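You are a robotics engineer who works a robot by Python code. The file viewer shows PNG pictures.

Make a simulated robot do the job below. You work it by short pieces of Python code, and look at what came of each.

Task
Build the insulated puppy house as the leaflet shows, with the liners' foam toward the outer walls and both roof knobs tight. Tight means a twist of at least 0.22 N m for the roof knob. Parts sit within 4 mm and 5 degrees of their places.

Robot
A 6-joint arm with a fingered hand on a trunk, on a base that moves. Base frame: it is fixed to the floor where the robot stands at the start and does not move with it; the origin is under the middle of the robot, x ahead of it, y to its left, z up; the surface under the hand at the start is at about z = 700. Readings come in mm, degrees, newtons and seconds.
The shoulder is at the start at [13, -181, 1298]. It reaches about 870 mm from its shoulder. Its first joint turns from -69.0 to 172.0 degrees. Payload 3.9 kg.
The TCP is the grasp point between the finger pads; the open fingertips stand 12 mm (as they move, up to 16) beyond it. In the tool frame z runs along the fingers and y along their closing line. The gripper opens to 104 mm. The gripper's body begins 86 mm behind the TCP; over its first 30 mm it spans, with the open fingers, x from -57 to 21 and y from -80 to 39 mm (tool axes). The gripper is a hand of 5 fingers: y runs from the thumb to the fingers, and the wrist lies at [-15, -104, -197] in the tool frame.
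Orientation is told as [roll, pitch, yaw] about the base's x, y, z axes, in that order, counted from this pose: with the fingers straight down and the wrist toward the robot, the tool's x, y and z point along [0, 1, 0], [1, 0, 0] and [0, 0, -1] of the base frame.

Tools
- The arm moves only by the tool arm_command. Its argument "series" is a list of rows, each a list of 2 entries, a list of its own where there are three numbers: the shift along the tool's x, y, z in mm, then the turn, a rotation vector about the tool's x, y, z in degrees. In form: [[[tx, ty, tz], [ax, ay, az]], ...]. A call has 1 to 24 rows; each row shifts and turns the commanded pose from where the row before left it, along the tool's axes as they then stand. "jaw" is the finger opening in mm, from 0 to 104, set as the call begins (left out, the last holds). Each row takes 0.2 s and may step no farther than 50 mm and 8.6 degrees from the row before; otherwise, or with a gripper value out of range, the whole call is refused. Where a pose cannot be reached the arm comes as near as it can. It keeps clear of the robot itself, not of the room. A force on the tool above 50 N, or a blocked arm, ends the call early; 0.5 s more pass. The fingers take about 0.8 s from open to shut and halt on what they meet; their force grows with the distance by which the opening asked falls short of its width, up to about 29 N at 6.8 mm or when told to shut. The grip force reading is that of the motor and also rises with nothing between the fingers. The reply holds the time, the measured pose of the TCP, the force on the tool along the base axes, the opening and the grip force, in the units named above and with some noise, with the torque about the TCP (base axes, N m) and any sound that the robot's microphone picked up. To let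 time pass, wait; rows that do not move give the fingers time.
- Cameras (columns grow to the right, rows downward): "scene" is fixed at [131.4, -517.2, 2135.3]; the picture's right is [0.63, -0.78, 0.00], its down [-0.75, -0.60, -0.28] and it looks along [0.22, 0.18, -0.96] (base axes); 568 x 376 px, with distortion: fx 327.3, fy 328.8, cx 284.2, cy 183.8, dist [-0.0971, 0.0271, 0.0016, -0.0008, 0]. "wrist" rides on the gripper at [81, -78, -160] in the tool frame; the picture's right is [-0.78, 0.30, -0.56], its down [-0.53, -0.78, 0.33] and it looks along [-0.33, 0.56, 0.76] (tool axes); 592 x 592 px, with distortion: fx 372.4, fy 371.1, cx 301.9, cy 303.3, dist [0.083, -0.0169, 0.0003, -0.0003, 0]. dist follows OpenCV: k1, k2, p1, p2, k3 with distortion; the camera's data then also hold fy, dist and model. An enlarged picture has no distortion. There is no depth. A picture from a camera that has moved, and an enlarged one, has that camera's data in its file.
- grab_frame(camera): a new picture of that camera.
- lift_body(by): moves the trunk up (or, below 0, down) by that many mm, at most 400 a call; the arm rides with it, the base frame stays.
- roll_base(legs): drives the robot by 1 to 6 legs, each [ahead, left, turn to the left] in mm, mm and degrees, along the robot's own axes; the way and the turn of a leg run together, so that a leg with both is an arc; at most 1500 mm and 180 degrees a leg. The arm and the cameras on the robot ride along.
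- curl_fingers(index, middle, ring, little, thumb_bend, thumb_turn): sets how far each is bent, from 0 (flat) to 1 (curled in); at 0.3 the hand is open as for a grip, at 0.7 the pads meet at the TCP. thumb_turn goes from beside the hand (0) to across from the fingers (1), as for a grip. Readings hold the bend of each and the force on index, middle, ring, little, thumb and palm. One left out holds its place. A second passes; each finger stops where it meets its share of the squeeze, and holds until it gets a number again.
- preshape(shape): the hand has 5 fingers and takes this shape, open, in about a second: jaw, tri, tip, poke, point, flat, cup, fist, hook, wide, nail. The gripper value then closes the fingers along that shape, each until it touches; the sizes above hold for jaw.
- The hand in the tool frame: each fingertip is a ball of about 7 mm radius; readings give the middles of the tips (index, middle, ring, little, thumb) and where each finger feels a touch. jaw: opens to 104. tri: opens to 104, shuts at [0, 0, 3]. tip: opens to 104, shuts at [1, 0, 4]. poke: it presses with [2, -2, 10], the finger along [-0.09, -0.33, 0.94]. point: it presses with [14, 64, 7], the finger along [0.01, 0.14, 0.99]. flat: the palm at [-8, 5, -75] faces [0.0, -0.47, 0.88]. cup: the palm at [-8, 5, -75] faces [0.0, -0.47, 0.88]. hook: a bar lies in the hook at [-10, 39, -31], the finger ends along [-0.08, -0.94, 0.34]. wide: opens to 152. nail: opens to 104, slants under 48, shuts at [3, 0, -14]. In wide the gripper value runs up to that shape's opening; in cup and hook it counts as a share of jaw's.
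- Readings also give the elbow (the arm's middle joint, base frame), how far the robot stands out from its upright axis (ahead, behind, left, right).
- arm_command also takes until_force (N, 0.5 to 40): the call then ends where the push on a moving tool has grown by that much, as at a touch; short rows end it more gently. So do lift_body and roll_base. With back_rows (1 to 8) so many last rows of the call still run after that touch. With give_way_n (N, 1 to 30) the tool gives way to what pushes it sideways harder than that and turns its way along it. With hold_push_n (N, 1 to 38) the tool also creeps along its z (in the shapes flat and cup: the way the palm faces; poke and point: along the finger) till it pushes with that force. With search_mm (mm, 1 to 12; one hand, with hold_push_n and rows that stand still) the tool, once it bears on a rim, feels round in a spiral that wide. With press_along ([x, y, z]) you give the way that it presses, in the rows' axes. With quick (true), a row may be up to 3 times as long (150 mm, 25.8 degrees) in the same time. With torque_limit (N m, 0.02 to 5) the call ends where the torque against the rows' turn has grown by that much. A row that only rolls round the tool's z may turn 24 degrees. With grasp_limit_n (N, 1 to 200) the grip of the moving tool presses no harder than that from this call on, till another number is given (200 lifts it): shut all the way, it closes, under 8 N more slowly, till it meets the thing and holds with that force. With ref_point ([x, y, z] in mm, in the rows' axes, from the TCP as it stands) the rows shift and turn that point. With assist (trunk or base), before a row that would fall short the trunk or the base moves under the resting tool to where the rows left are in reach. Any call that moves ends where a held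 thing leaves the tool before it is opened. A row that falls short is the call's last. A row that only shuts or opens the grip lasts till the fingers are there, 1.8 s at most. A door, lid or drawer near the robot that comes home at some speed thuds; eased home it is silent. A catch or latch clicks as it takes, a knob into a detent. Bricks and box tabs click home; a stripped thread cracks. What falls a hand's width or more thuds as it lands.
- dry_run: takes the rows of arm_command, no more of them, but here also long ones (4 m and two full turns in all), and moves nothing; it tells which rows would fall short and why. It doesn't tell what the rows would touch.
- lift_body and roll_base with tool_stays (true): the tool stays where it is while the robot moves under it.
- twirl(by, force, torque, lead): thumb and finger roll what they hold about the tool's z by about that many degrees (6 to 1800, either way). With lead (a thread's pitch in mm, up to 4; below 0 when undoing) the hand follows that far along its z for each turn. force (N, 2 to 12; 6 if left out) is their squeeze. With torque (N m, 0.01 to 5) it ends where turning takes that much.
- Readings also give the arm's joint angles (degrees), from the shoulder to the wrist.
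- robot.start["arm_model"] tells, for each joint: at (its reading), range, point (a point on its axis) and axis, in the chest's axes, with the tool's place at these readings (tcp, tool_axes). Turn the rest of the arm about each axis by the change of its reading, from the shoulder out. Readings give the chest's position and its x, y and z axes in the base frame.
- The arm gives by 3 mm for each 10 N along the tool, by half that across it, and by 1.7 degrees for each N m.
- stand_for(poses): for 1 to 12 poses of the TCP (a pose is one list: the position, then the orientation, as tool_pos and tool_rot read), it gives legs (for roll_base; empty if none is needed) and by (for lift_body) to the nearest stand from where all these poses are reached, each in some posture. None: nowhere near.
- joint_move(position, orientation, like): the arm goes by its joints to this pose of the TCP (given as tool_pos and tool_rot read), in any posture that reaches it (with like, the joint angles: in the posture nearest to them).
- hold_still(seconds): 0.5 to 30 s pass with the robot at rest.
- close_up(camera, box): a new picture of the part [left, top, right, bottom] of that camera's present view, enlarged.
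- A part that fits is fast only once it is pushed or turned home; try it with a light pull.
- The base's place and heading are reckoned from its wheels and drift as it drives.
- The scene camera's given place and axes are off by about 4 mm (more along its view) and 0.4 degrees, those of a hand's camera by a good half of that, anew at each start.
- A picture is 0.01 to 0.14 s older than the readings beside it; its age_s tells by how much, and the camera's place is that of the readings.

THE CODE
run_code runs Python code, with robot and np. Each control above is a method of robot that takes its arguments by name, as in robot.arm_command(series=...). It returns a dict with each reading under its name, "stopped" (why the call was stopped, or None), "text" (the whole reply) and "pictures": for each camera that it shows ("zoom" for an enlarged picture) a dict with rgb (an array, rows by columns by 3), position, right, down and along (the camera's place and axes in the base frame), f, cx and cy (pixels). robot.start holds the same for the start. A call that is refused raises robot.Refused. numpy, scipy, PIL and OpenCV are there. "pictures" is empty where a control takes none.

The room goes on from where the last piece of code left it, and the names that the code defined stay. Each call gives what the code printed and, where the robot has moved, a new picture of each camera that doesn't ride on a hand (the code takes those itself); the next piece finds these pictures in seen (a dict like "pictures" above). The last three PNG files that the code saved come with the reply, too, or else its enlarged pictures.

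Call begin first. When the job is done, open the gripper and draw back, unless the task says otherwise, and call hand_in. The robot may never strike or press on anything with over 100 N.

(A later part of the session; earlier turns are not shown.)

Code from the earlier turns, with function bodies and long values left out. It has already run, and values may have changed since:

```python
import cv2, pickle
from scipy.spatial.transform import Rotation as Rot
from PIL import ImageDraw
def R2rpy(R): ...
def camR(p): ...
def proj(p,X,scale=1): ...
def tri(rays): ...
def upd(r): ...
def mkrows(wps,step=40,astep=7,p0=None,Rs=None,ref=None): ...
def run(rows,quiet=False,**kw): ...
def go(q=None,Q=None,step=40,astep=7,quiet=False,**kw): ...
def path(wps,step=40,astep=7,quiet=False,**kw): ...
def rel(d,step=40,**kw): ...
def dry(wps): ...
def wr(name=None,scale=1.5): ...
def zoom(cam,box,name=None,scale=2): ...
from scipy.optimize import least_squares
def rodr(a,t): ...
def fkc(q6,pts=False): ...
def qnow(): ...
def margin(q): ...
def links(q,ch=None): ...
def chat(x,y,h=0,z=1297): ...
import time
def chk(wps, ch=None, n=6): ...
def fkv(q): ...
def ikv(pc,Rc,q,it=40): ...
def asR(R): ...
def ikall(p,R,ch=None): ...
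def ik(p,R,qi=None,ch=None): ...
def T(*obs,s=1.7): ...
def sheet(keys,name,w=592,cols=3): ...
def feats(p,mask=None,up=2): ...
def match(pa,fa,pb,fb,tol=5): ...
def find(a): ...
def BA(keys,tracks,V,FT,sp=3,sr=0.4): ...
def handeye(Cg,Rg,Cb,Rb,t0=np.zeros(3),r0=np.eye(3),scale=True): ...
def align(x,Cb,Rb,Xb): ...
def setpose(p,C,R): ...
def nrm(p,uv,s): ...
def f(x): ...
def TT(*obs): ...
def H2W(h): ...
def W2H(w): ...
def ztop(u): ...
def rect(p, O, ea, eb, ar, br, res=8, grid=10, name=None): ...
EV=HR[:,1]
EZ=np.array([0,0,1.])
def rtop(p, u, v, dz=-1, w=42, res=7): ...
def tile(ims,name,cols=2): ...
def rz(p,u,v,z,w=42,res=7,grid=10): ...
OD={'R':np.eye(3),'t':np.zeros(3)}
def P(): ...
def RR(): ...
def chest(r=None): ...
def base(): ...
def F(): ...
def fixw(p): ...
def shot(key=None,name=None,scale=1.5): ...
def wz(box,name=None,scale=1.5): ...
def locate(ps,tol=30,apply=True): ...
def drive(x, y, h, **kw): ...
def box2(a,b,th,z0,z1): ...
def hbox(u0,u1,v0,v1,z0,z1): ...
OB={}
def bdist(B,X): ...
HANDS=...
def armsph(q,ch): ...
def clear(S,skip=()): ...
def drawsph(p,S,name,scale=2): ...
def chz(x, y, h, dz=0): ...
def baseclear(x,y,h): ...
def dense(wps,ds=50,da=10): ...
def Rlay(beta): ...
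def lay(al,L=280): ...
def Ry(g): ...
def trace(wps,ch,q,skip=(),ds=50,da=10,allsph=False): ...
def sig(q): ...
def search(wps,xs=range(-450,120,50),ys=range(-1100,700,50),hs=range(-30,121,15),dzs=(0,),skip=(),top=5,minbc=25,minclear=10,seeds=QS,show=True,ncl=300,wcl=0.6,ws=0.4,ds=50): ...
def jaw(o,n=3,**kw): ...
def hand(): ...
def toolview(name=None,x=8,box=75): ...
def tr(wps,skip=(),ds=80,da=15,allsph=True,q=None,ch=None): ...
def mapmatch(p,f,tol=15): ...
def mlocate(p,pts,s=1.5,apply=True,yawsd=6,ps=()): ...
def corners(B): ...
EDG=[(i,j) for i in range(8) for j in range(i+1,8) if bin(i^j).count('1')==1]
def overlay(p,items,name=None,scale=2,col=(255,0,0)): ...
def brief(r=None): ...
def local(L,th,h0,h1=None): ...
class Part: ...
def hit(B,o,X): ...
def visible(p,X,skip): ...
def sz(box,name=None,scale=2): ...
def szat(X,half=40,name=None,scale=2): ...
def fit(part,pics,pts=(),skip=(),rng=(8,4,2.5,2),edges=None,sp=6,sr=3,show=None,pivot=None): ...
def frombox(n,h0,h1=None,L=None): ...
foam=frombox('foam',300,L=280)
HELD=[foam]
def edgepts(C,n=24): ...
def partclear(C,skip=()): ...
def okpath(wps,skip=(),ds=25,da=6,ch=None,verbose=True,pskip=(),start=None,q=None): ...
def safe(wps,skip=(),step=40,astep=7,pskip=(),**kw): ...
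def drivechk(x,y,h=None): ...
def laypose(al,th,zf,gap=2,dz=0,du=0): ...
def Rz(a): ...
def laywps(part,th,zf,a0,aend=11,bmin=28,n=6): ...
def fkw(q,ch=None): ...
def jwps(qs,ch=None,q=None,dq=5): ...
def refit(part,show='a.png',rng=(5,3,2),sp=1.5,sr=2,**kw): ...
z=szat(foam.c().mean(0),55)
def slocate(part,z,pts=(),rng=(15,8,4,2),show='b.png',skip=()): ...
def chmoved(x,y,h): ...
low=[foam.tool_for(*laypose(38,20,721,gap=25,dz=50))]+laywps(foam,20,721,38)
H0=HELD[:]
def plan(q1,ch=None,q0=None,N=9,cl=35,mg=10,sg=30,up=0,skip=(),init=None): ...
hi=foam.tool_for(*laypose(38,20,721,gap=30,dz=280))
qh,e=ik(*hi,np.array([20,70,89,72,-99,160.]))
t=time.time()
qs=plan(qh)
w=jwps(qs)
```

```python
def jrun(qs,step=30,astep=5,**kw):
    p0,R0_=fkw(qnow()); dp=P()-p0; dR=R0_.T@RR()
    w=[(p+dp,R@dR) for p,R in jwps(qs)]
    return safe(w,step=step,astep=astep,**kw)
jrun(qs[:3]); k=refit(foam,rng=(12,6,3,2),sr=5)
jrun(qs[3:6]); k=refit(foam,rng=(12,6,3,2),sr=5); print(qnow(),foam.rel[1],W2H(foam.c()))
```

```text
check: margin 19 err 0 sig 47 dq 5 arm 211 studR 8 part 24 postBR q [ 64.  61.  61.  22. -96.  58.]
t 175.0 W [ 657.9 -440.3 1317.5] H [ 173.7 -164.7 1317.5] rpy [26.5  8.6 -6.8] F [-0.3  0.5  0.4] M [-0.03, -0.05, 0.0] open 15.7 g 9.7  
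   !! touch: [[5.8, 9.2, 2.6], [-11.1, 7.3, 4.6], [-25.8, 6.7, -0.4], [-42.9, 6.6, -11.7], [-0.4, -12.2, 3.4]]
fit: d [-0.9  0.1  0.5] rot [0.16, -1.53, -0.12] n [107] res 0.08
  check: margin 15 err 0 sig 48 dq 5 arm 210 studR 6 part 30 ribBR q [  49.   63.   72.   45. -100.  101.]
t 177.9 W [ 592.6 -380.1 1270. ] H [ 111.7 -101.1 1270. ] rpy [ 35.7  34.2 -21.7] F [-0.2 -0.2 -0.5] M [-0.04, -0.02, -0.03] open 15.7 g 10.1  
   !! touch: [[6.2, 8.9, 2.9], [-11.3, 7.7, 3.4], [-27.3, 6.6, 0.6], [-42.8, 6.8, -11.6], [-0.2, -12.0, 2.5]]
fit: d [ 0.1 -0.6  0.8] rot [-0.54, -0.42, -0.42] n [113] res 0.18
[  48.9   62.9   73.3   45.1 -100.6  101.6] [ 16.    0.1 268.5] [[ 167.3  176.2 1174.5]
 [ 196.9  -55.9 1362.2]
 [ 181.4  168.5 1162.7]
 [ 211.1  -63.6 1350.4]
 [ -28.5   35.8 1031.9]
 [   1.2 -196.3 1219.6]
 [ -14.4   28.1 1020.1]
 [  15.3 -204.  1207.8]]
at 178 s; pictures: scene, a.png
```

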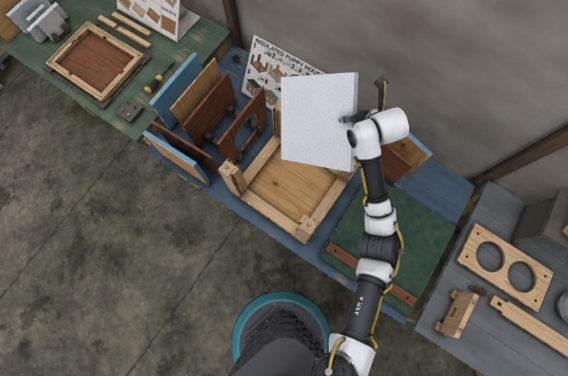

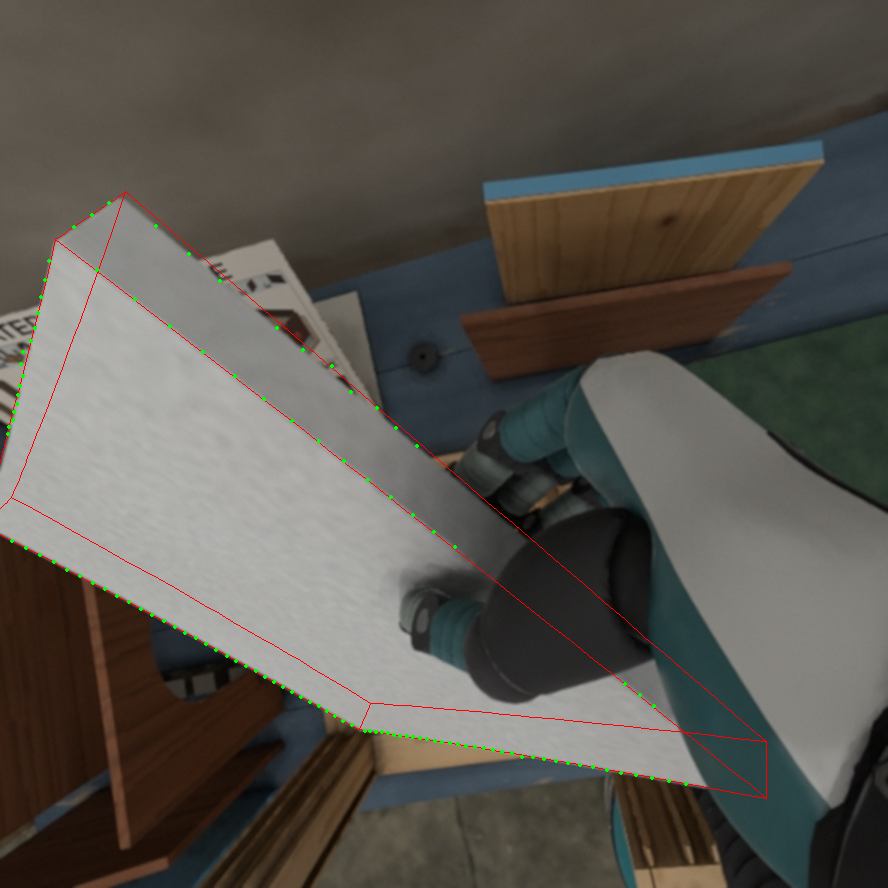

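```python
z=szat(foam.c().mean(0),55); slocate(foam,z,rng=(8,4,2),show=None)
hi=foam.tool_for(*laypose(40,20,721,gap=36,dz=260)); qh,e=ik(*hi,np.array([20,70,89,72,-99,160.])); print(qh,e,sig(qh))
qs=plan(qh,N=5,cl=28); jrun(qs)
k=refit(foam,rng=(8,4,2),sr=4)
z=szat(foam.c().mean(0),55); slocate(foam,z,rng=(6,3,2)); print(W2H(foam.c()),qnow())
```

```text
fit: d [0.6 2.8 0. ] rot [-0.0, 0.03, -0.19] n [143] res 0.33
base now [-148.4 -720.2   79.8]
[ 21.8  71.7  90.1  77.  -99.4 161.4] 0.012480408798261974 [42.5]
  check: margin 11 err 0 sig 44 dq 5 arm 161 studR 34 part 26 postFL q [ 22.  71.  89.  76. -99. 161.]
t 180.6 W [ 493.2 -382.4 1157.8] H [  12.4  -98.  1157.8] rpy [ -1.4  50.6 -81.3] F [ 0.4 -0.7 -0.2] M [-0.04, 0.04, -0.05] open 15.7 g 9.8  
   !! touch: [[6.1, 9.3, 2.7], [-11.2, 7.8, 3.9], [-26.8, 7.1, 1.3], [-43.7, 4.8, -12.1], [0.1, -11.7, 3.4]]
fit: d [-0.1  1.3  0.1] rot [-0.82, -0.57, -0.39] n [116] res 0.14
fit: d [0.6 0.2 0. ] rot [-0.04, -0.25, 0.3] n [182] res 0.21
base now [-145.6 -723.4   80.1]
[[ 144.3  114.6  992.6]
 [ 142.4 -113.  1187.9]
 [ 144.4  101.6  977.4]
 [ 142.4 -126.1 1172.8]
 [-135.7  115.4  990.6]
 [-137.6 -112.3 1186. ]
 [-135.6  102.3  975.5]
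 [-137.6 -125.3 1170.8]] [ 21.6  72.   90.3  77.4 -99.1 161.6]
at 181 s; pictures: scene, a.png, b.png
```

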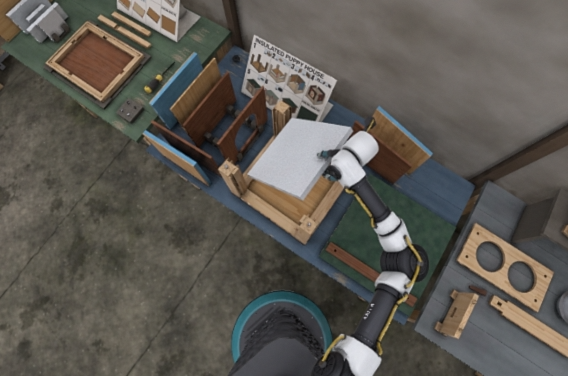

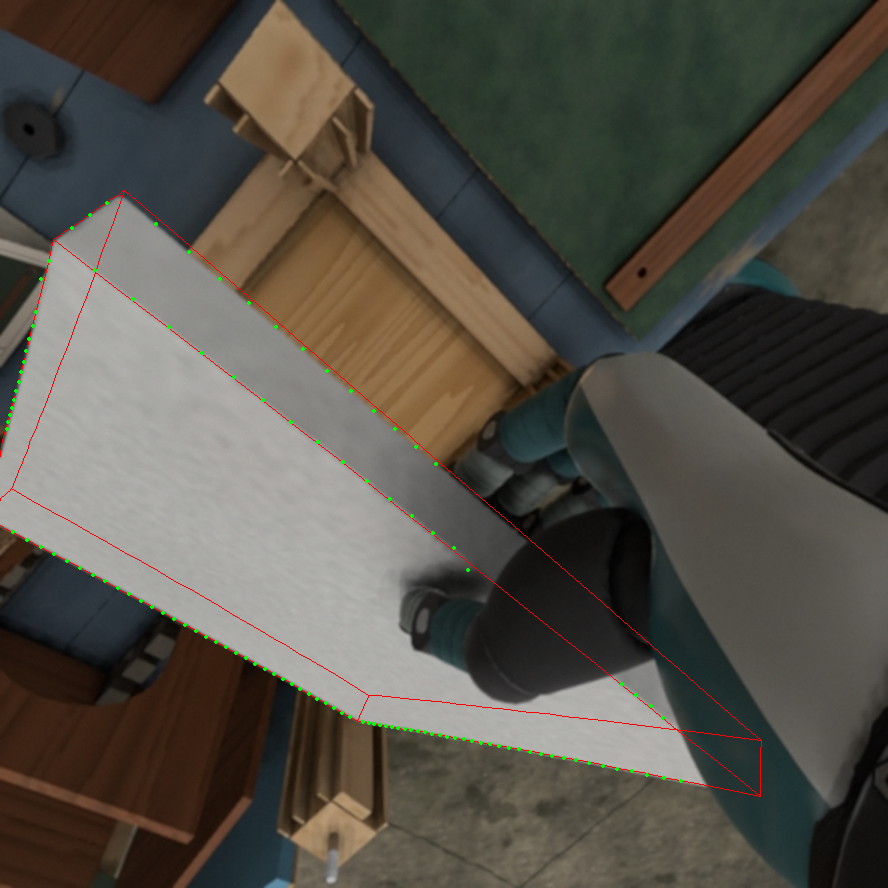

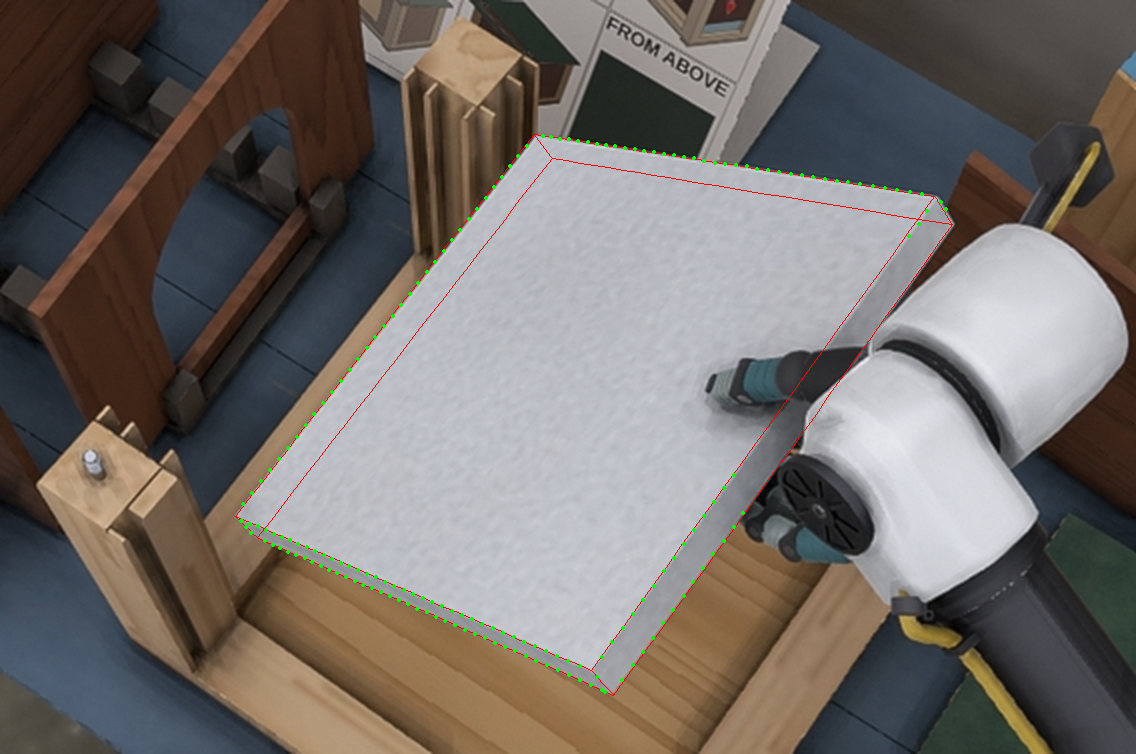

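```python
safe([foam.tool_for(*laypose(40,20,721,gap=28,dz=130)),foam.tool_for(*laypose(40,20,721,gap=22,dz=40))],step=25)
k=refit(foam,rng=(6,3,2),sr=3)
z=szat(foam.c().mean(0),55); slocate(foam,z,rng=(6,3,2)); print(W2H(foam.c()),qnow())
def rawmove(): pass
im=overlay(z,[foam.c(),hbox(-142,142,-152.3,152.3,721,749)],'b.png'); overlay(k,[foam.c(),'postBR','postFR','postFL','postBL'],'a.png',1.5)
```

```text
check: margin 11 err 0 sig 42 dq 4 arm 84 ribBR 27 part 12 postBL q [ 16.  50.  72.  56. -83. 146.]
t 183.6 W [ 492.2 -368.5  939.7] H [ 12.2 -84.  939.7] rpy [ -2.1  51.  -81.3] F [ 0.   0.2 -1. ] M [-0.02, -0.01, 0.02] open 14.6 g 10.0  
   !! touch: [[5.0, 9.2, 4.2], [-10.9, 7.8, 4.0], [-26.6, 6.5, 0.3], [-42.1, 4.8, -11.9], [-0.4, -11.8, 3.5]]
fit: d [ 0.3 -2.   0.2] rot [-0.07, 1.14, 0.04] n [121] res 0.15
fit: d [-1.6  0.3  0. ] rot [0.08, -0.24, -0.13] n [180] res 0.24
base now [-147.8 -721.5   80. ]
[[ 136.7  128.4  772.3]
 [ 140.8 -100.5  966.3]
 [ 136.3  115.4  757.1]
 [ 140.5 -113.4  951. ]
 [-143.3  128.4  778.3]
 [-139.1 -100.4  972.3]
 [-143.6  115.5  763.1]
 [-139.4 -113.4  957. ]] [ 15.5  49.9  72.9  56.2 -83.  146.6]
at 184 s; pictures: scene, b.png, a.png
```

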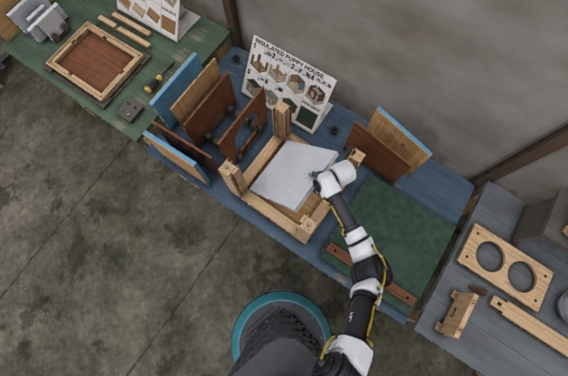

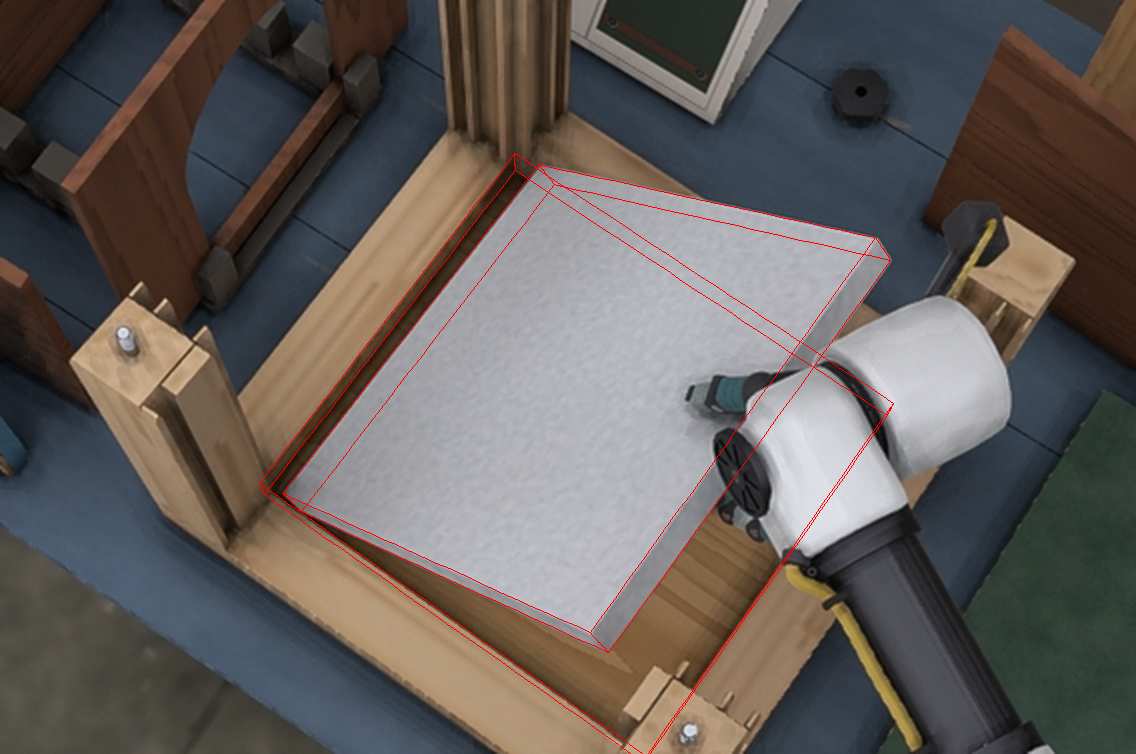

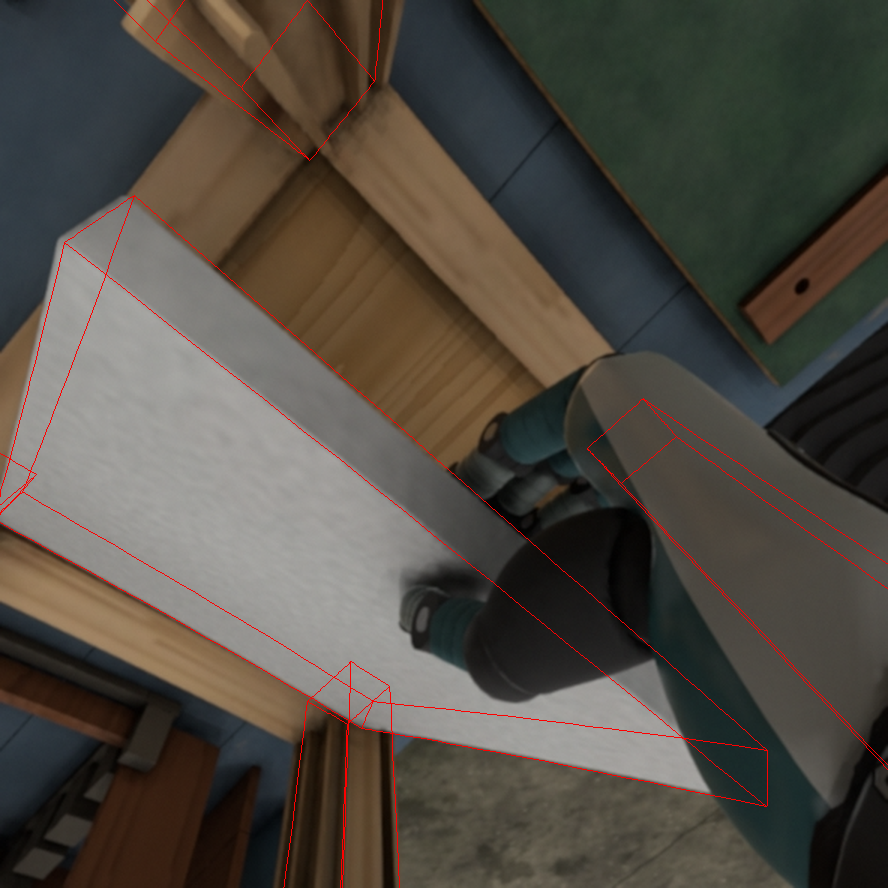

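```python
def pbox(part):
    lo,hi=part.loc.min(0),part.loc.max(0); return (part.R@((lo+hi)/2)+part.t,part.R,(hi-lo)/2)
FE=[]
for s in (1,-1):
    for v in (152.3,199.7): FE.append(([-128,s*v,749],[128,s*v,749]))
    for u in (142,189.5): FE.append(([s*u,-138,749],[s*u,138,749]))
    for t in (1,-1):
        cs=[(t*143.5,s*153.8),(t*188.7,s*153.8),(t*188.7,s*198.8),(t*143.5,s*198.8)]
        for i in range(4): a,b=cs[i],cs[(i+1)%4]; FE.append(([a[0],a[1],ztop(a[0]-0)+1],[b[0],b[1],ztop(b[0])+1]))
        for (u,v) in ((189.5,199.7),(132,199.7),(189.5,142.3)): FE.append(([t*u,s*v,755],[t*u,s*v,ztop(t*u)-15]))
def edgeobs(p,X,D,rg,thr=0.4):
    img=cv2.GaussianBlur(np.sqrt(p['rgb'].astype(np.float32)),(0,0),0.8); out=[]
    U0=proj(p,X);U1=proj(p,X+D)
    for i,(xw,u0,u1) in enumerate(zip(X,U0,U1)):
        if np.linalg.norm(u1-u0)<1e-3: continue
        tg=(u1-u0)/np.linalg.norm(u1-u0); nn=np.array([-tg[1],tg[0]]); dep=(xw-p['position'])@p['along']; w=max(1.5,rg*p['f']/dep); s=np.arange(-w-1,w+1.01,0.25)
        pp=(u0+s[:,None,None]*nn+np.arange(-2,3)[None,:,None]*tg).astype(np.float32)
        v=cv2.remap(img,pp[...,0],pp[...,1],cv2.INTER_CUBIC,borderMode=cv2.BORDER_REPLICATE).mean(1)
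        gr=np.linalg.norm(v[8:]-v[:-8],axis=1); ss=s[4:-4]; k=(gr*np.exp(-0.5*(ss/w)**2)).argmax()
        while 0<k<len(gr)-1 and max(gr[k-1],gr[k+1])>gr[k]: k+=1 if gr[k+1]>gr[k-1] else -1
        if gr[k]<thr or k in (0,len(gr)-1): continue
        out.append((i,nn,u0+ss[k]*nn))
    return out
def flocate(k,rng=(5,3,2),show=None,apply=True,extra=(),sxy=6):
    X=[];D=[]
    for a,b in list(FE)+list(extra):
        a=H2W(a);b=H2W(b);L=np.linalg.norm(b-a);n=max(3,int(L/8))
        for t in np.linspace(0,1,n+2)[1:-1]: X.append(a+(b-a)*t);D.append((b-a)/L)
    X=np.array(X);D=np.array(D); setpose(k,OD['R']@k['odo'][0]+OD['t'],OD['R']@k['odo'][1]); m=k['position'].copy(); Rc=camR(k)
    Xo=X+(m-X)/np.linalg.norm(m-X,axis=1)[:,None]*8; ok=visible(k,Xo,())
    if HELD:
        B=pbox(HELD[0]); ok&=~hit((B[0],B[1],B[2]+3),m,Xo)
    X=X[ok];D=D[ok]; x=np.zeros(9)
    def pose(x): G=Rot.from_rotvec([0,0,x[2]/1000]).as_matrix(); return m+[x[0],x[1],0]+x[3:6],G@Rc@Rot.from_rotvec(x[6:9]/1000).as_matrix(),G
    for rg in rng:
        o=edgeobs(k,X,D,rg)
        if len(o)<15: print('flocate: too few edges',len(o)); return
        I=[a[0] for a in o];NN=np.array([a[1] for a in o]);N=np.array([nrm(k,a[2],1) for a in o])
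        def f(x):
            C,R,G=pose(x); Xc=(X[I]-C)@R; return np.r_[((Xc[:,:2]/Xc[:,2:]-N)*NN).sum(1)*Xc[:,2]/1.5,x[:2]/sxy,x[2]/sxy,x[3:6]/0.7,x[6:9]/1.2]
        so=least_squares(f,x,loss='cauchy',f_scale=max(0.5,rg/4)); x=so.x; C,R,G=pose(x); setpose(k,C,R)
    print('flocate: shift',x[:2],'yaw %.2f'%np.degrees(x[2]/1000),'rest',x[3:],'n',len(o),'res %.2f'%(1.5*np.median(np.abs(so.fun[:len(o)]))))
    if apply: OD['R']=G@OD['R']; OD['t']=G@(OD['t']-m)+m+[x[0],x[1],0]
    if HELD: HELD[0].follow()
    if show:
        im=overlay(k,[],None,1.5);Dr=ImageDraw.Draw(im)
        for u in proj(k,X,1.5): Dr.ellipse([u[0]-1,u[1]-1,u[0]+1,u[1]+1],fill=(255,0,0))
        for a in o: u=(a[2]+.5)*1.5-.5; Dr.ellipse([u[0]-1,u[1]-1,u[0]+1,u[1]+1],fill=(0,255,0))
        im.save(show)
def measure(part,half=55,show=('a.png','b.png'),rng=(5,3,2),fl=True,centre=None,**kw):
    part.follow(); k=shot()
    if fl: flocate(k)
    z=szat(part.c().mean(0) if centre is None else centre,half); fit(part,[k,z],rng=rng,sp=2.5,sr=2,show=show,**kw); part.attach(); return k,z
flocate(k,show='c.png')
foam.loc=local(281,20,301)
k,z=measure(foam); print(W2H(foam.c()))
```

```text
flocate: shift [ 1.  -1.9] yaw -0.11 rest [ 0.  -0.   0.1 -1.5 -0.2 -0.1] n 105 res 0.17
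flocate: shift [-0.3  0.3] yaw -0.02 rest [-0.   0.   0.4 -0.5 -0.2 -0.1] n 112 res 0.16
fit: d [-0.5  1.9 -1.3] rot [-0.0, -0.02, -0.01] n [124, 183] res 0.13
[[ 138.   128.5  771. ]
 [ 141.6 -101.1  965.6]
 [ 137.7  115.5  755.8]
 [ 141.2 -114.1  950.4]
 [-142.9  129.2  777. ]
 [-139.4 -100.4  971.6]
 [-143.3  116.2  761.7]
 [-139.7 -113.4  956.3]]
at 184 s; pictures: c.png, a.png, b.png
```

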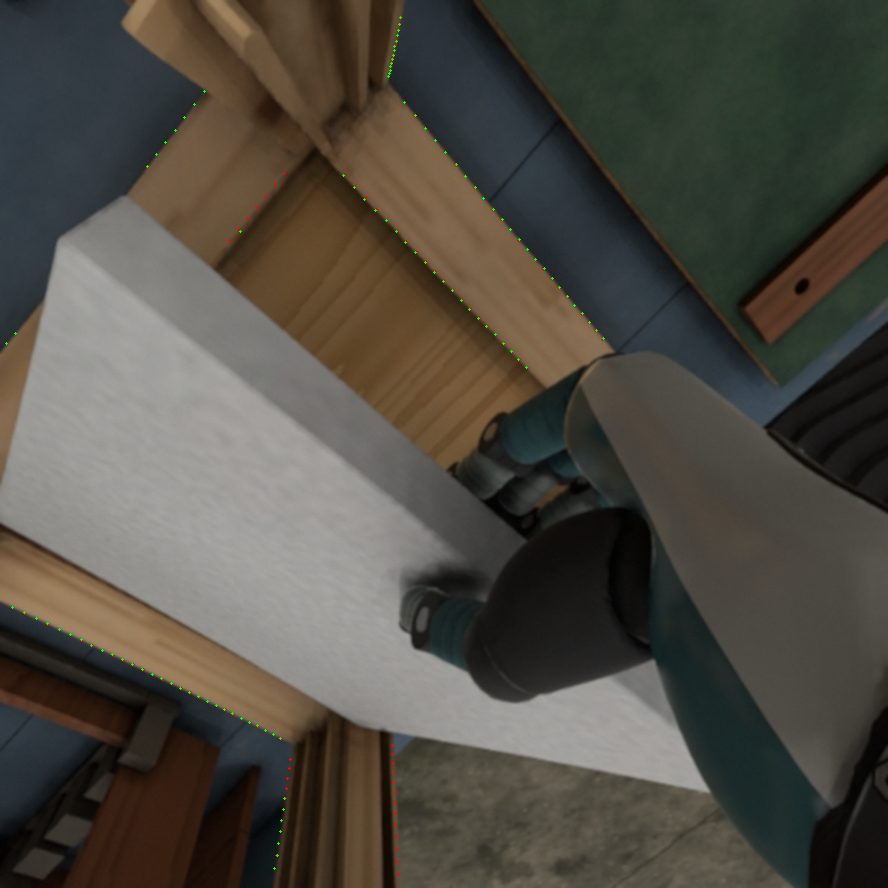

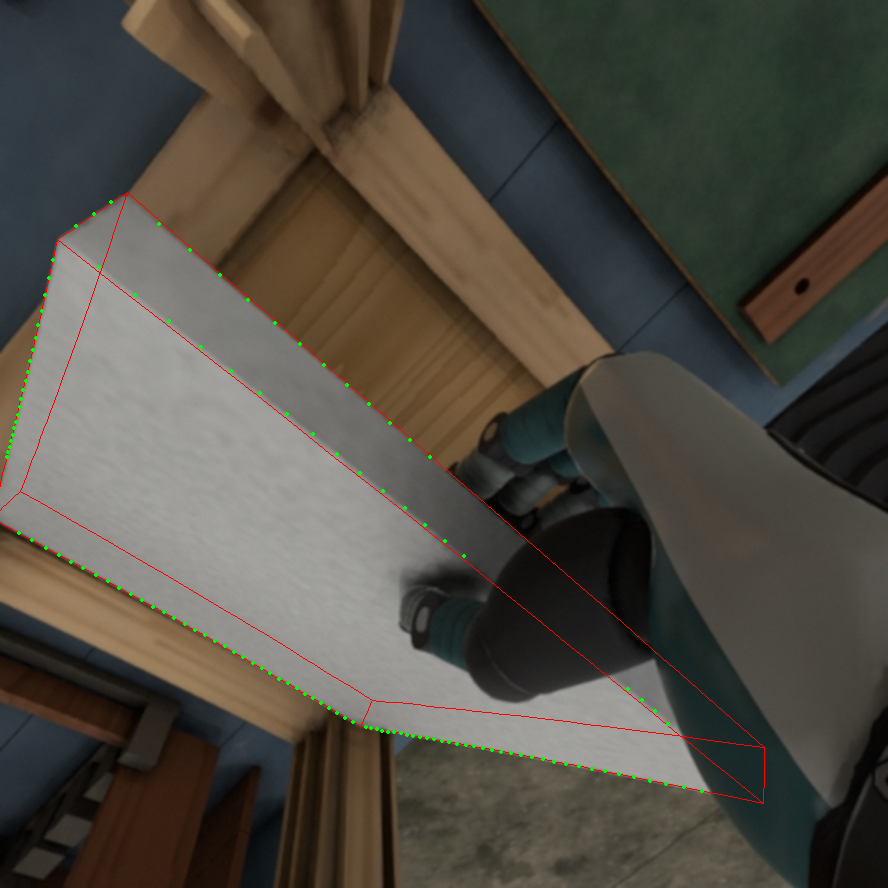

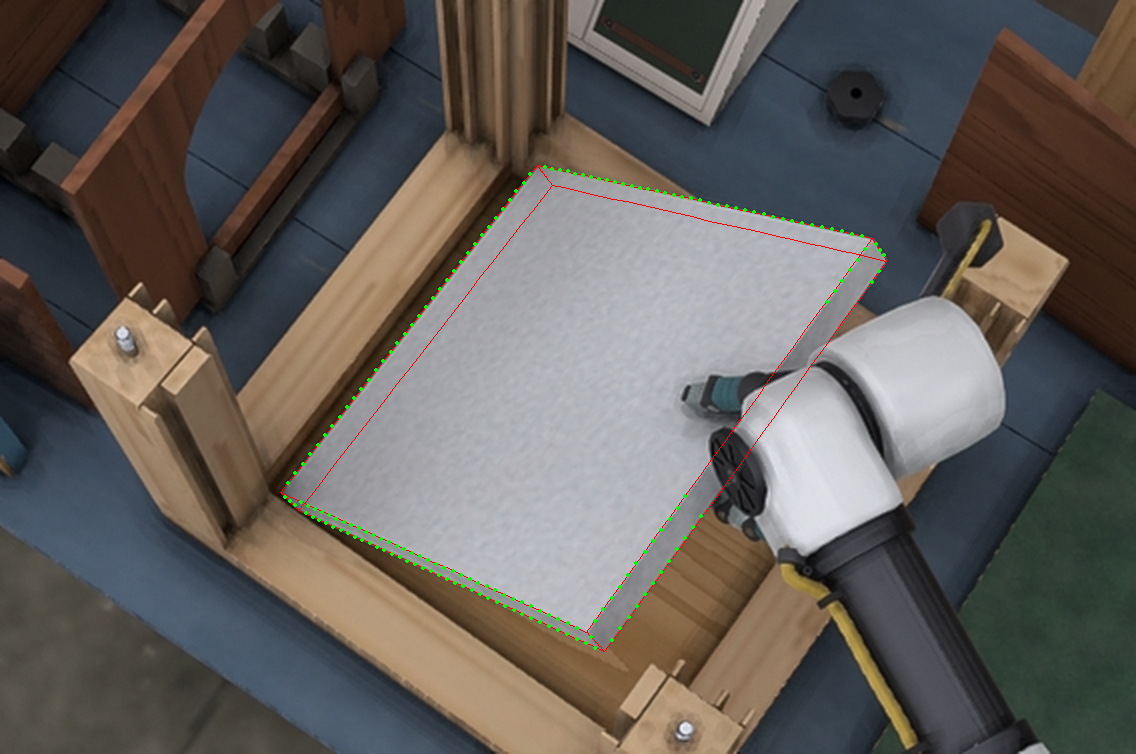

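```python
def show(part): 
    c=W2H(part.c()); print('  corners',' '.join('(%.1f,%.1f,%.1f)'%tuple(x) for x in c))
SILLS=('sillF','sillB','sillL','sillR','ribBL','ribFL','ribBR','ribFR','postFL','postFR','postBL','postBR')
def to(part,pose,step=10,astep=3,**kw): return safe([part.tool_for(*pose)],step=step,astep=astep,pskip=SILLS,**kw)
to(foam,laypose(40,20,721,gap=20,dz=34))
k,z=measure(foam,show=None); show(foam)
to(foam,laypose(40,20,721,gap=20,dz=31))
k,z=measure(foam,show=None); show(foam)
```

```text
check: margin 26 err 0 sig 80 dq 2 arm 77 studR 13 part 55 table q [ 16.  49.  72.  54. -82. 146.]
t 184.2 W [ 491.  -366.9  935.1] H [ 11.  -82.4 935.1] rpy [  0.2  51.2 -79.7] F [ 1.4  1.6 -0.6] M [-0.06, 0.01, -0.02] open 14.6 g 10.4  
   !! touch: [[6.5, 8.6, 4.1], [-10.7, 8.2, 4.4], [-27.3, 6.2, -0.4], [-41.8, 4.8, -11.3], [0.1, -11.7, 3.6]]
flocate: shift [ 1.7 -2.1] yaw 0.01 rest [ 0.  -0.   0.  -9.2 -0.3 -0.1] n 106 res 0.22
fit: d [-1.4  2.5 -0.6] rot [0.18, 0.11, 0.07] n [111, 184] res 0.23
  corners (141.2,133.2,770.7) (140.7,-98.2,963.2) (141.3,120.4,755.4) (140.7,-111.0,947.8) (-139.8,133.5,770.3) (-140.3,-97.9,962.7) (-139.7,120.7,754.9) (-140.3,-110.7,947.4)
  check: margin 26 err 0 sig 82 dq 1 arm 77 studR 13 part 52 table q [ 16.  48.  72.  54. -82. 146.]
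t 185.3 W [ 492.7 -369.8  933.1] H [ 12.6 -85.3 933.1] rpy [  0.2  51.2 -79.7] F [-0.4  0.  -0.2] M [-0.07, 0.03, -0.03] open 14.6 g 10.2  
   !! touch: [[6.6, 8.8, 4.1], [-10.8, 7.8, 3.9], [-27.6, 6.7, -0.4], [-42.2, 5.6, -12.9], [0.0, -11.6, 2.6]]
flocate: shift [-1.2  1.3] yaw 0.02 rest [-0.   0.  -0.  -4.2 -0.3 -0.1] n 108 res 0.18
fit: d [ 1.  -0.8  0. ] rot [-0.11, -0.0, -0.05] n [125, 181] res 0.18
  corners (141.1,132.6,768.3) (140.4,-98.4,961.3) (141.1,119.8,753.0) (140.4,-111.2,945.9) (-139.9,133.0,767.9) (-140.6,-98.0,960.8) (-139.9,120.2,752.5) (-140.6,-110.9,945.5)
at 185 s; pictures: scene, 210_zoom.png, 213_zoom.png
```

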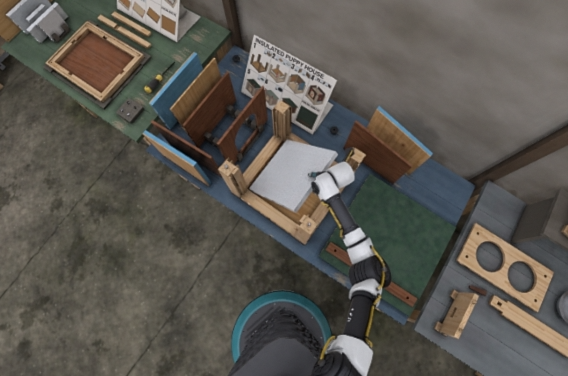

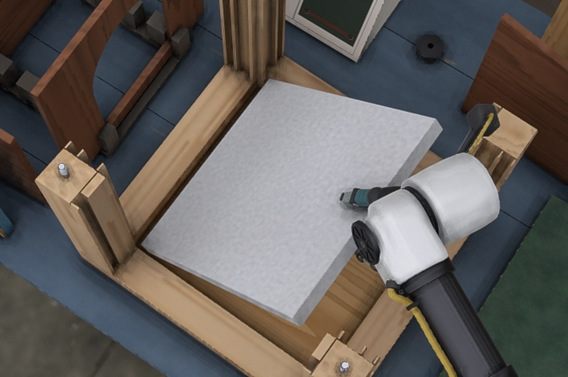

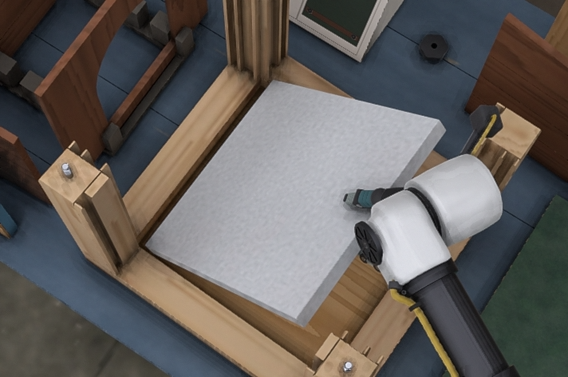

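```python
def still(s=0.5): return upd(robot.hold_still(seconds=s))
_m=measure
def measure(part,half=55,show=(None,'b.png'),**kw):
    still(); k,z=_m(part,half,show=None,**kw)
    if show:
        if show[0]: overlay(k,[part.c()],show[0],1.25)
        if show[1]: overlay(z,[part.c()],show[1],1.5)
    return k,z
to(foam,laypose(40,20,721,gap=20,dz=10),step=5,until_force=2)
k,z=measure(foam); show(foam)
c=W2H(foam.c())
if c[[2,6],2].max()<738:
    to(foam,laypose(38,20,721,gap=4,dz=3),step=5,until_force=2)
    k,z=measure(foam); show(foam)
```

```text
check: margin 26 err 0 sig 81 dq 4 arm 63 studR 13 part 31 table q [ 17.  46.  68.  52. -80. 143.]
t 186.9 W [ 490. -368.  912.] H [  9.9 -83.3 912. ] rpy [ -0.6  50.8 -80.3] F [-0.4  0.6  0.1] M [-0.06, 0.0, -0.01] open 14.6 g 10.1  
   !! touch: [[6.4, 8.2, 4.3], [-11.4, 8.1, 4.7], [-26.7, 5.4, -0.2], [-42.7, 5.1, -12.2], [-0.7, -12.0, 3.0]]
flocate: shift [-0.1  1.1] yaw -0.03 rest [-0.   0.   1.3 -0.1 -0.1 -0. ] n 132 res 0.38
fit: d [ 0.9 -1.1  1.2] rot [0.04, -0.04, 0.06] n [124, 181] res 0.13
  corners (138.6,131.8,745.7) (139.6,-97.8,940.4) (138.5,118.9,730.5) (139.5,-110.7,925.1) (-142.4,132.0,747.5) (-141.4,-97.6,942.2) (-142.5,119.1,732.3) (-141.5,-110.5,926.9)
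  check: margin 29 err 0 sig 79 dq 4 arm 49 studR 13 part 24 table q [ 19.  44.  64.  51. -76. 141.]
t 188.6 W [ 491.2 -356.5  895.3] H [ 11.8 -72.  895.3] rpy [  0.7  53.1 -79.2] F [-0.6 -0.3 -0.5] M [-0.04, -0.04, 0.02] open 14.6 g 10.0  
   !! touch: [[5.9, 8.3, 3.7], [-11.3, 7.8, 4.1], [-28.1, 6.4, 0.9], [-42.1, 5.1, -13.7], [1.2, -11.9, 3.7]]
flocate: shift [-1.1 -0. ] yaw -0.06 rest [-0.  -0.   1.6 -0.2 -0.   0. ] n 134 res 0.37
fit: d [-0.4 -0.2  0.7] rot [-0.25, 0.31, 0.45] n [126, 180] res 0.15
  corners (138.4,149.0,739.0) (140.6,-87.7,924.8) (138.5,136.6,723.2) (140.7,-100.1,909.1) (-142.6,146.8,739.5) (-140.4,-89.9,925.4) (-142.5,134.5,723.8) (-140.3,-102.3,909.7)
at 189 s; pictures: scene, b.png
```

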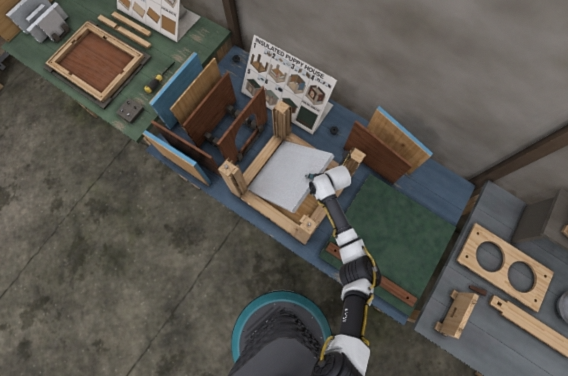

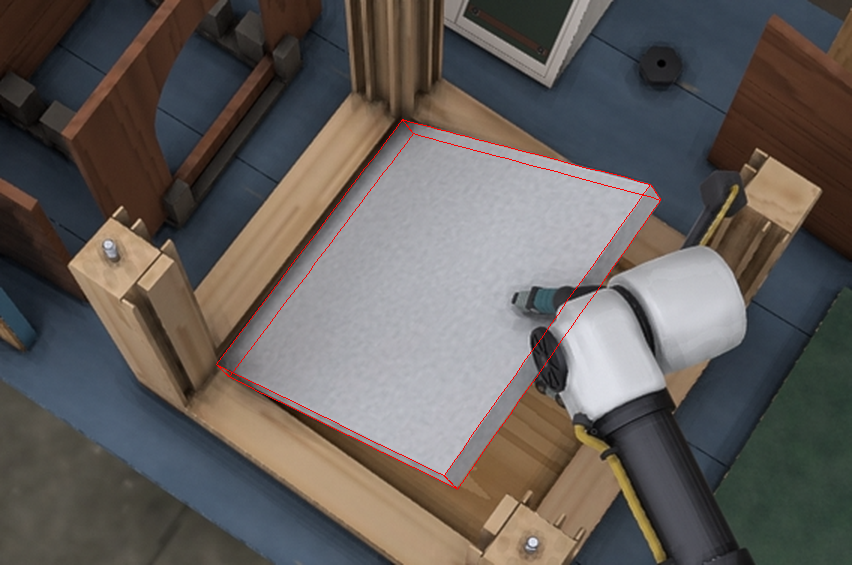

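```python
def laypath(part,th,zf,als,bmin,gap=1.5,dz=0.5,du=0):
    out=[]
    for a in als:
        p,Rt=part.tool_for(*laypose(a,th,zf,gap,dz,du))
        if a<bmin: Rt=part.tool_for(*laypose(bmin,th,zf))[1]
        out.append((p,Rt))
    return out
w=laypath(foam,20,721,[35,32,29,26],29)
safe(w,step=8,astep=3,pskip=SILLS+('table',),until_force=3)
k,z=measure(foam,rng=(10,5,3,2)); show(foam)
w=laypath(foam,20,721,[23,20,17,14,11.5],29); H0=HELD[:]; HELD.clear(); okpath(w,skip=('sillR',)); HELD[:]=H0; print([W2H(p) for p,R in w])
```

```text
check: margin 32 err 0 sig 75 dq 5 arm 10 ribBR 30 part 121 WD q [ 10.  45.  61.  63. -60. 133.]
t 191.7 W [ 491.8 -381.9  846.4] H [ 11.  -97.3 846.4] rpy [  3.6  62.4 -77. ] F [ 0.5 -0.2 -0.7] M [0.06, 0.06, 0.0] open 15.2 g 9.9  
   !! touch: [[5.3, 9.0, 2.8], [-10.6, 8.0, 4.1], [-27.4, 7.0, 0.9], [-42.3, 6.7, -12.9], [0.1, -10.7, 2.6]]
flocate: shift [0.5 0.5] yaw 0.03 rest [ 0.   0.   2.1  0.1 -0.1 -0.1] n 116 res 0.44
fit: d [-0.1  0.1 -0.3] rot [3.0, 0.21, 0.02] n [116, 152] res 0.14
  corners (140.5,152.1,741.1) (140.7,-119.3,871.2) (140.6,143.5,723.1) (140.7,-128.0,853.1) (-140.5,151.9,740.9) (-140.3,-119.6,871.0) (-140.4,143.3,722.9) (-140.3,-128.2,852.9)
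  check: margin 38 err 0 sig 40 dq 6 arm 7 ribBR 30  q [ 19.  39.  40.  59. -56. 120.]
[array([  11.2, -102.8,  833.8]), array([  11.2, -107.3,  820.8]), array([  11.2, -111.2,  807.5]), array([  11.2, -114.3,  794. ]), array([  11.2, -116.4,  782.5])]
at 192 s; pictures: scene, b.png
```

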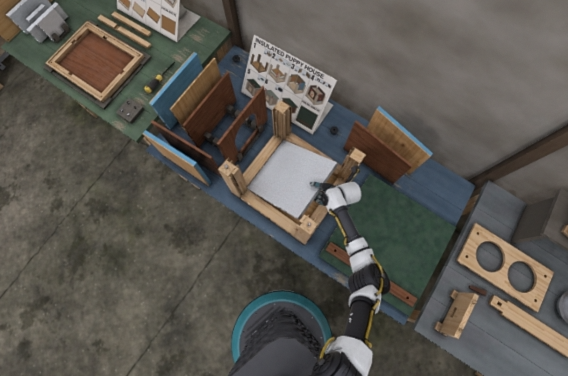

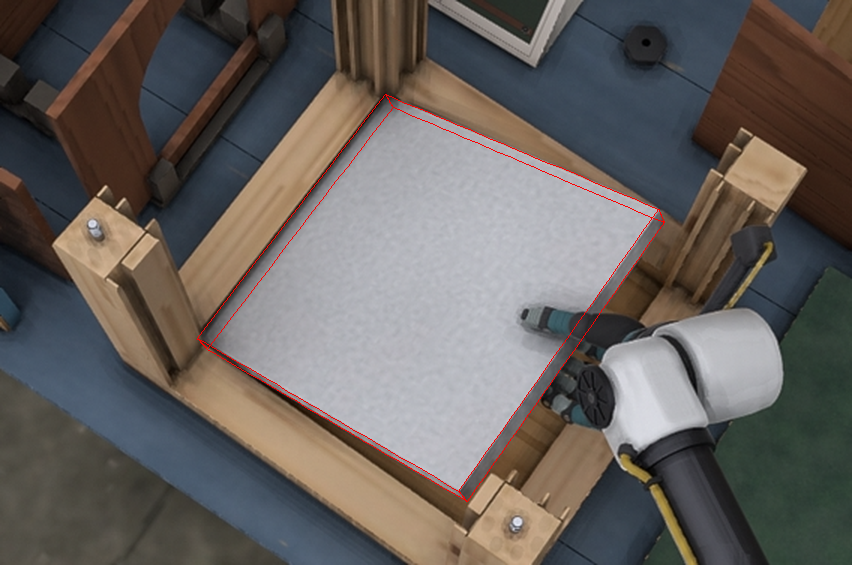

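```python
def lower(part,th,zf,als,gap=1.2,dz=0.5,du=0,uf=3,R=None):
    R=RR() if R is None else R; g=(P()-part.t)@part.R; w=[]
    for a in als: Rp,t=laypose(a,th,zf,gap,dz,du); w.append((Rp@g+t,R))
    H0=HELD[:]; HELD.clear()
    try: r=safe(w,step=6,skip=('sillR',),until_force=uf)
    finally: HELD[:]=H0
    part.R=Rp; part.t=P()-Rp@g; part.attach(); return r
Rfix=RR()
lower(foam,20,722.5,[23,20,17.5],R=Rfix); k,z=measure(foam,rng=(6,3,2)); show(foam)
c=W2H(foam.c()); du=-c[[1,5],0].mean(); print(du)
lower(foam,20,722.5,[15.5,13.5,12],R=Rfix); k,z=measure(foam,rng=(6,3,2),show=('a.png','b.png')); show(foam)
```

```text
check: margin 39 err 0 sig 61 dq 3 arm 8 ribBR 30  q [ 12.  42.  52.  64. -56. 125.]
t 194.4 W [ 492.7 -394.9  810.8] H [  11.2 -110.3  810.8] rpy [  4.   62.8 -76.7] F [-0.3  0.2  0.7] M [0.21, -0.13, -0.02] open 15.4 g 9.8  
   !! touch: [[5.6, 10.0, 3.3], [-10.8, 7.9, 2.5], [-25.7, 7.9, 0.5], [-41.2, 8.9, -12.7], [-0.3, -10.5, 4.1]]
flocate: shift [-1.   0.6] yaw -0.06 rest [-0.   0.   0.1 -0.1 -0.1 -0. ] n 99 res 0.57
fit: d [ 0.5 -0.1 -0.5] rot [0.27, 0.05, -0.14] n [100, 131] res 0.20
  corners (141.1,151.3,742.1) (140.1,-136.1,831.7) (141.1,145.3,723.1) (140.1,-142.1,812.6) (-139.9,152.1,741.8) (-140.9,-135.3,831.4) (-139.9,146.2,722.7) (-140.9,-141.2,812.3)
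0.4262322329995527
  check: margin 39 err 0 sig 42 dq 4 arm 10 ribBR 30  q [ 17.  40.  41.  64. -54. 117.]
t 196.5 W [ 493.5 -399.4  787.7] H [  11.7 -114.9  787.7] rpy [  4.3  62.5 -76.5] F [-0.5 -1.   0.9] M [0.36, -0.18, -0.03] open 14.4 g 10.1  
   !! touch: [[5.9, 10.3, 2.0], [-10.6, 8.8, 3.1], [-26.4, 8.4, -0.5], [-43.5, 11.6, -12.4], [-0.5, -12.2, 5.1]]
flocate: shift [-1.1  1. ] yaw -0.02 rest [-0.   0.   0.5 -0.1 -0.1 -0. ] n 83 res 0.34
fit: d [ 0.1 -1.9  0.8] rot [-0.31, -0.32, 0.12] n [95, 142] res 0.23
  corners (140.7,150.8,743.6) (140.3,-143.3,807.8) (140.8,146.5,724.0) (140.4,-147.5,788.3) (-140.3,150.8,741.9) (-140.7,-143.3,806.1) (-140.2,146.5,722.3) (-140.6,-147.6,786.5)
at 197 s; pictures: scene, a.png, b.png
```

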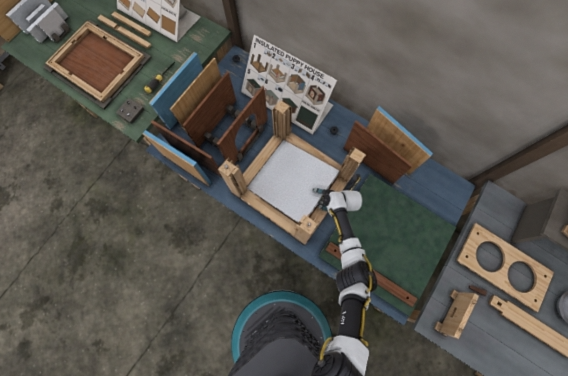

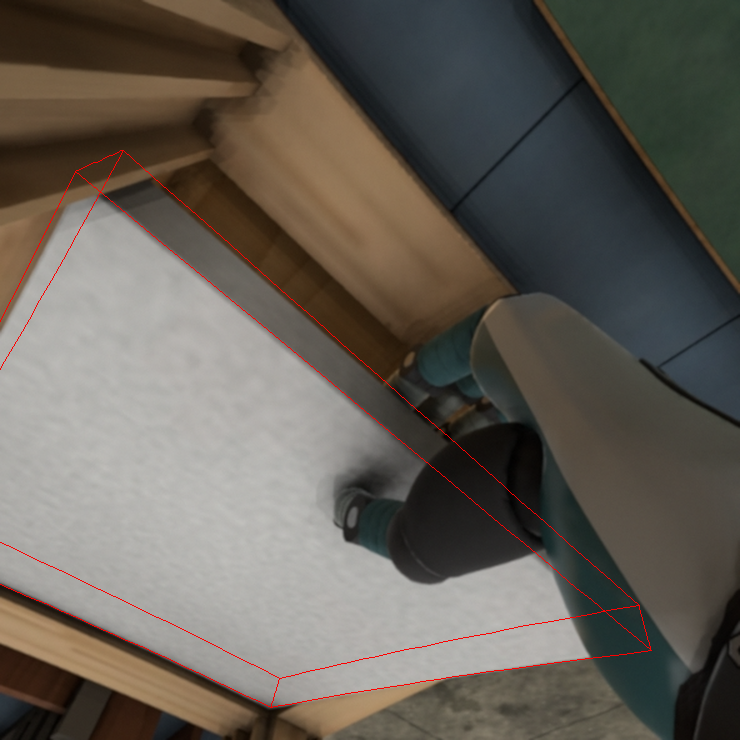

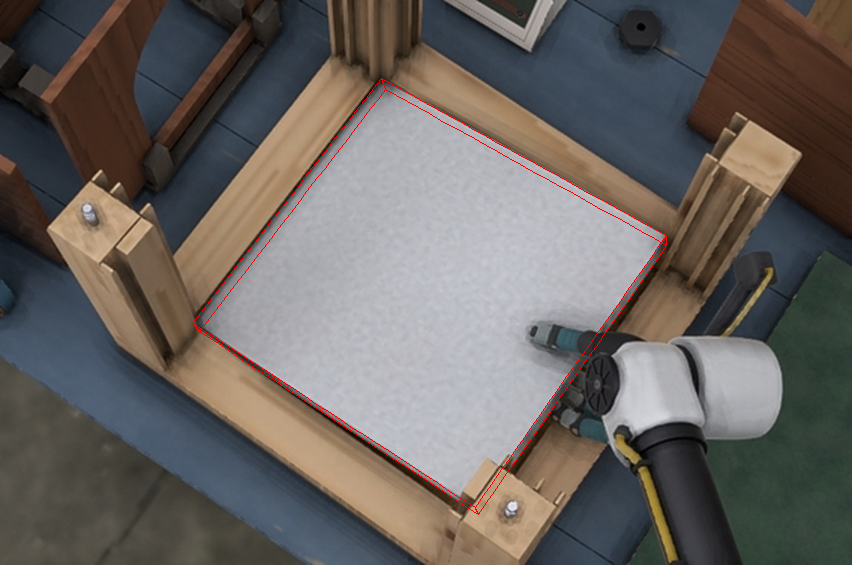

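```python
jaw(26,n=4); brief(); hand()
upd(robot.curl_fingers(thumb_bend=0.45)); brief(); hand()
HELD.clear()
r=safe([(P()-EZ*5,Rfix)],skip=('sillR',),step=2,until_force=1.5)
if r['stopped']: rel([0,0,2])
safe([(P()-EV*25,Rfix)],skip=('sillR',),step=3,until_force=3); hand()
k=shot(None,'a.png',1.25); z=szat(H2W([0,-30,750]),50,'b.png',1.5)
```

```text
t 198.6 W [ 492.3 -398.5  787.8] H [  10.6 -113.9  787.8] rpy [  2.9  62.2 -77.7] F [-0.6 -0.2 -1.3] M [-0.02, 0.02, -0.03] open 23.7 g 0.1  
   !! mean force: [-0.07, -0.47, 0.16]
open 23.7 g 0.1 bend [0.61, 0.6, 0.61, 0.61, 0.6, 1.0] ff [0.1, 0.0, 0.0, 0.0, 0.0, 0.1] tips [[5.1, 19.2, 3.8], [-11.1, 19.1, 3.9], [-28.5, 19.6, 1.2], [-43.1, 20.5, -11.8], [-0.4, -22.0, 2.4]] {}
t 199.5 W [ 492.3 -398.6  787.7] H [  10.6 -114.   787.7] rpy [  3.   62.3 -77.7] F [ 0.3  0.3 -0.4] M [-0.01, 0.0, -0.02] open 44.9 g 0.1  
   !! mean force: [0.12, -0.07, -0.03]
open 44.9 g 0.1 bend [0.61, 0.6, 0.61, 0.61, 0.46, 1.0] ff [0.0, 0.0, 0.0, 0.1, 0.0, 0.0] tips [[5.1, 19.2, 3.8], [-11.1, 19.1, 3.9], [-28.5, 19.6, 1.2], [-43.1, 20.5, -11.8], [-2.7, -39.8, 3.2]] {}
  check: margin 36 err 0 sig 35 dq 4 arm 10 ribBR 30  q [ 19.  40.  38.  64. -53. 115.]
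t 200.7 W [ 492.  -400.   782.4] H [  10.2 -115.4  782.4] rpy [  3.7  62.4 -77. ] F [-0.4  0.  -0.1] M [0.01, -0.03, 0.01] open 45.0 g 0.0  
  check: margin 36 err 0 sig 36 dq 8 arm 12 ribBR 30  q [ 11.  42.  46.  68. -53. 118.]
t 203.0 W [ 493.5 -423.6  782. ] H [  10.4 -139.1  782. ] rpy [  3.6  62.4 -77. ] F [-0.5 -0.2 -0.3] M [-0.01, -0.05, 0.0] open 45.0 g 0.0  
open 45.0 g 0.0 bend [0.61, 0.61, 0.61, 0.61, 0.46, 1.0] ff [0.3, 0.0, 0.0, 0.0, 0.0, 0.0] tips [[5.1, 19.2, 3.8], [-11.1, 19.1, 3.9], [-28.5, 19.6, 1.2], [-43.1, 20.5, -11.8], [-2.7, -39.8, 3.2]] {}
at 203 s; pictures: scene, a.png, b.png
```

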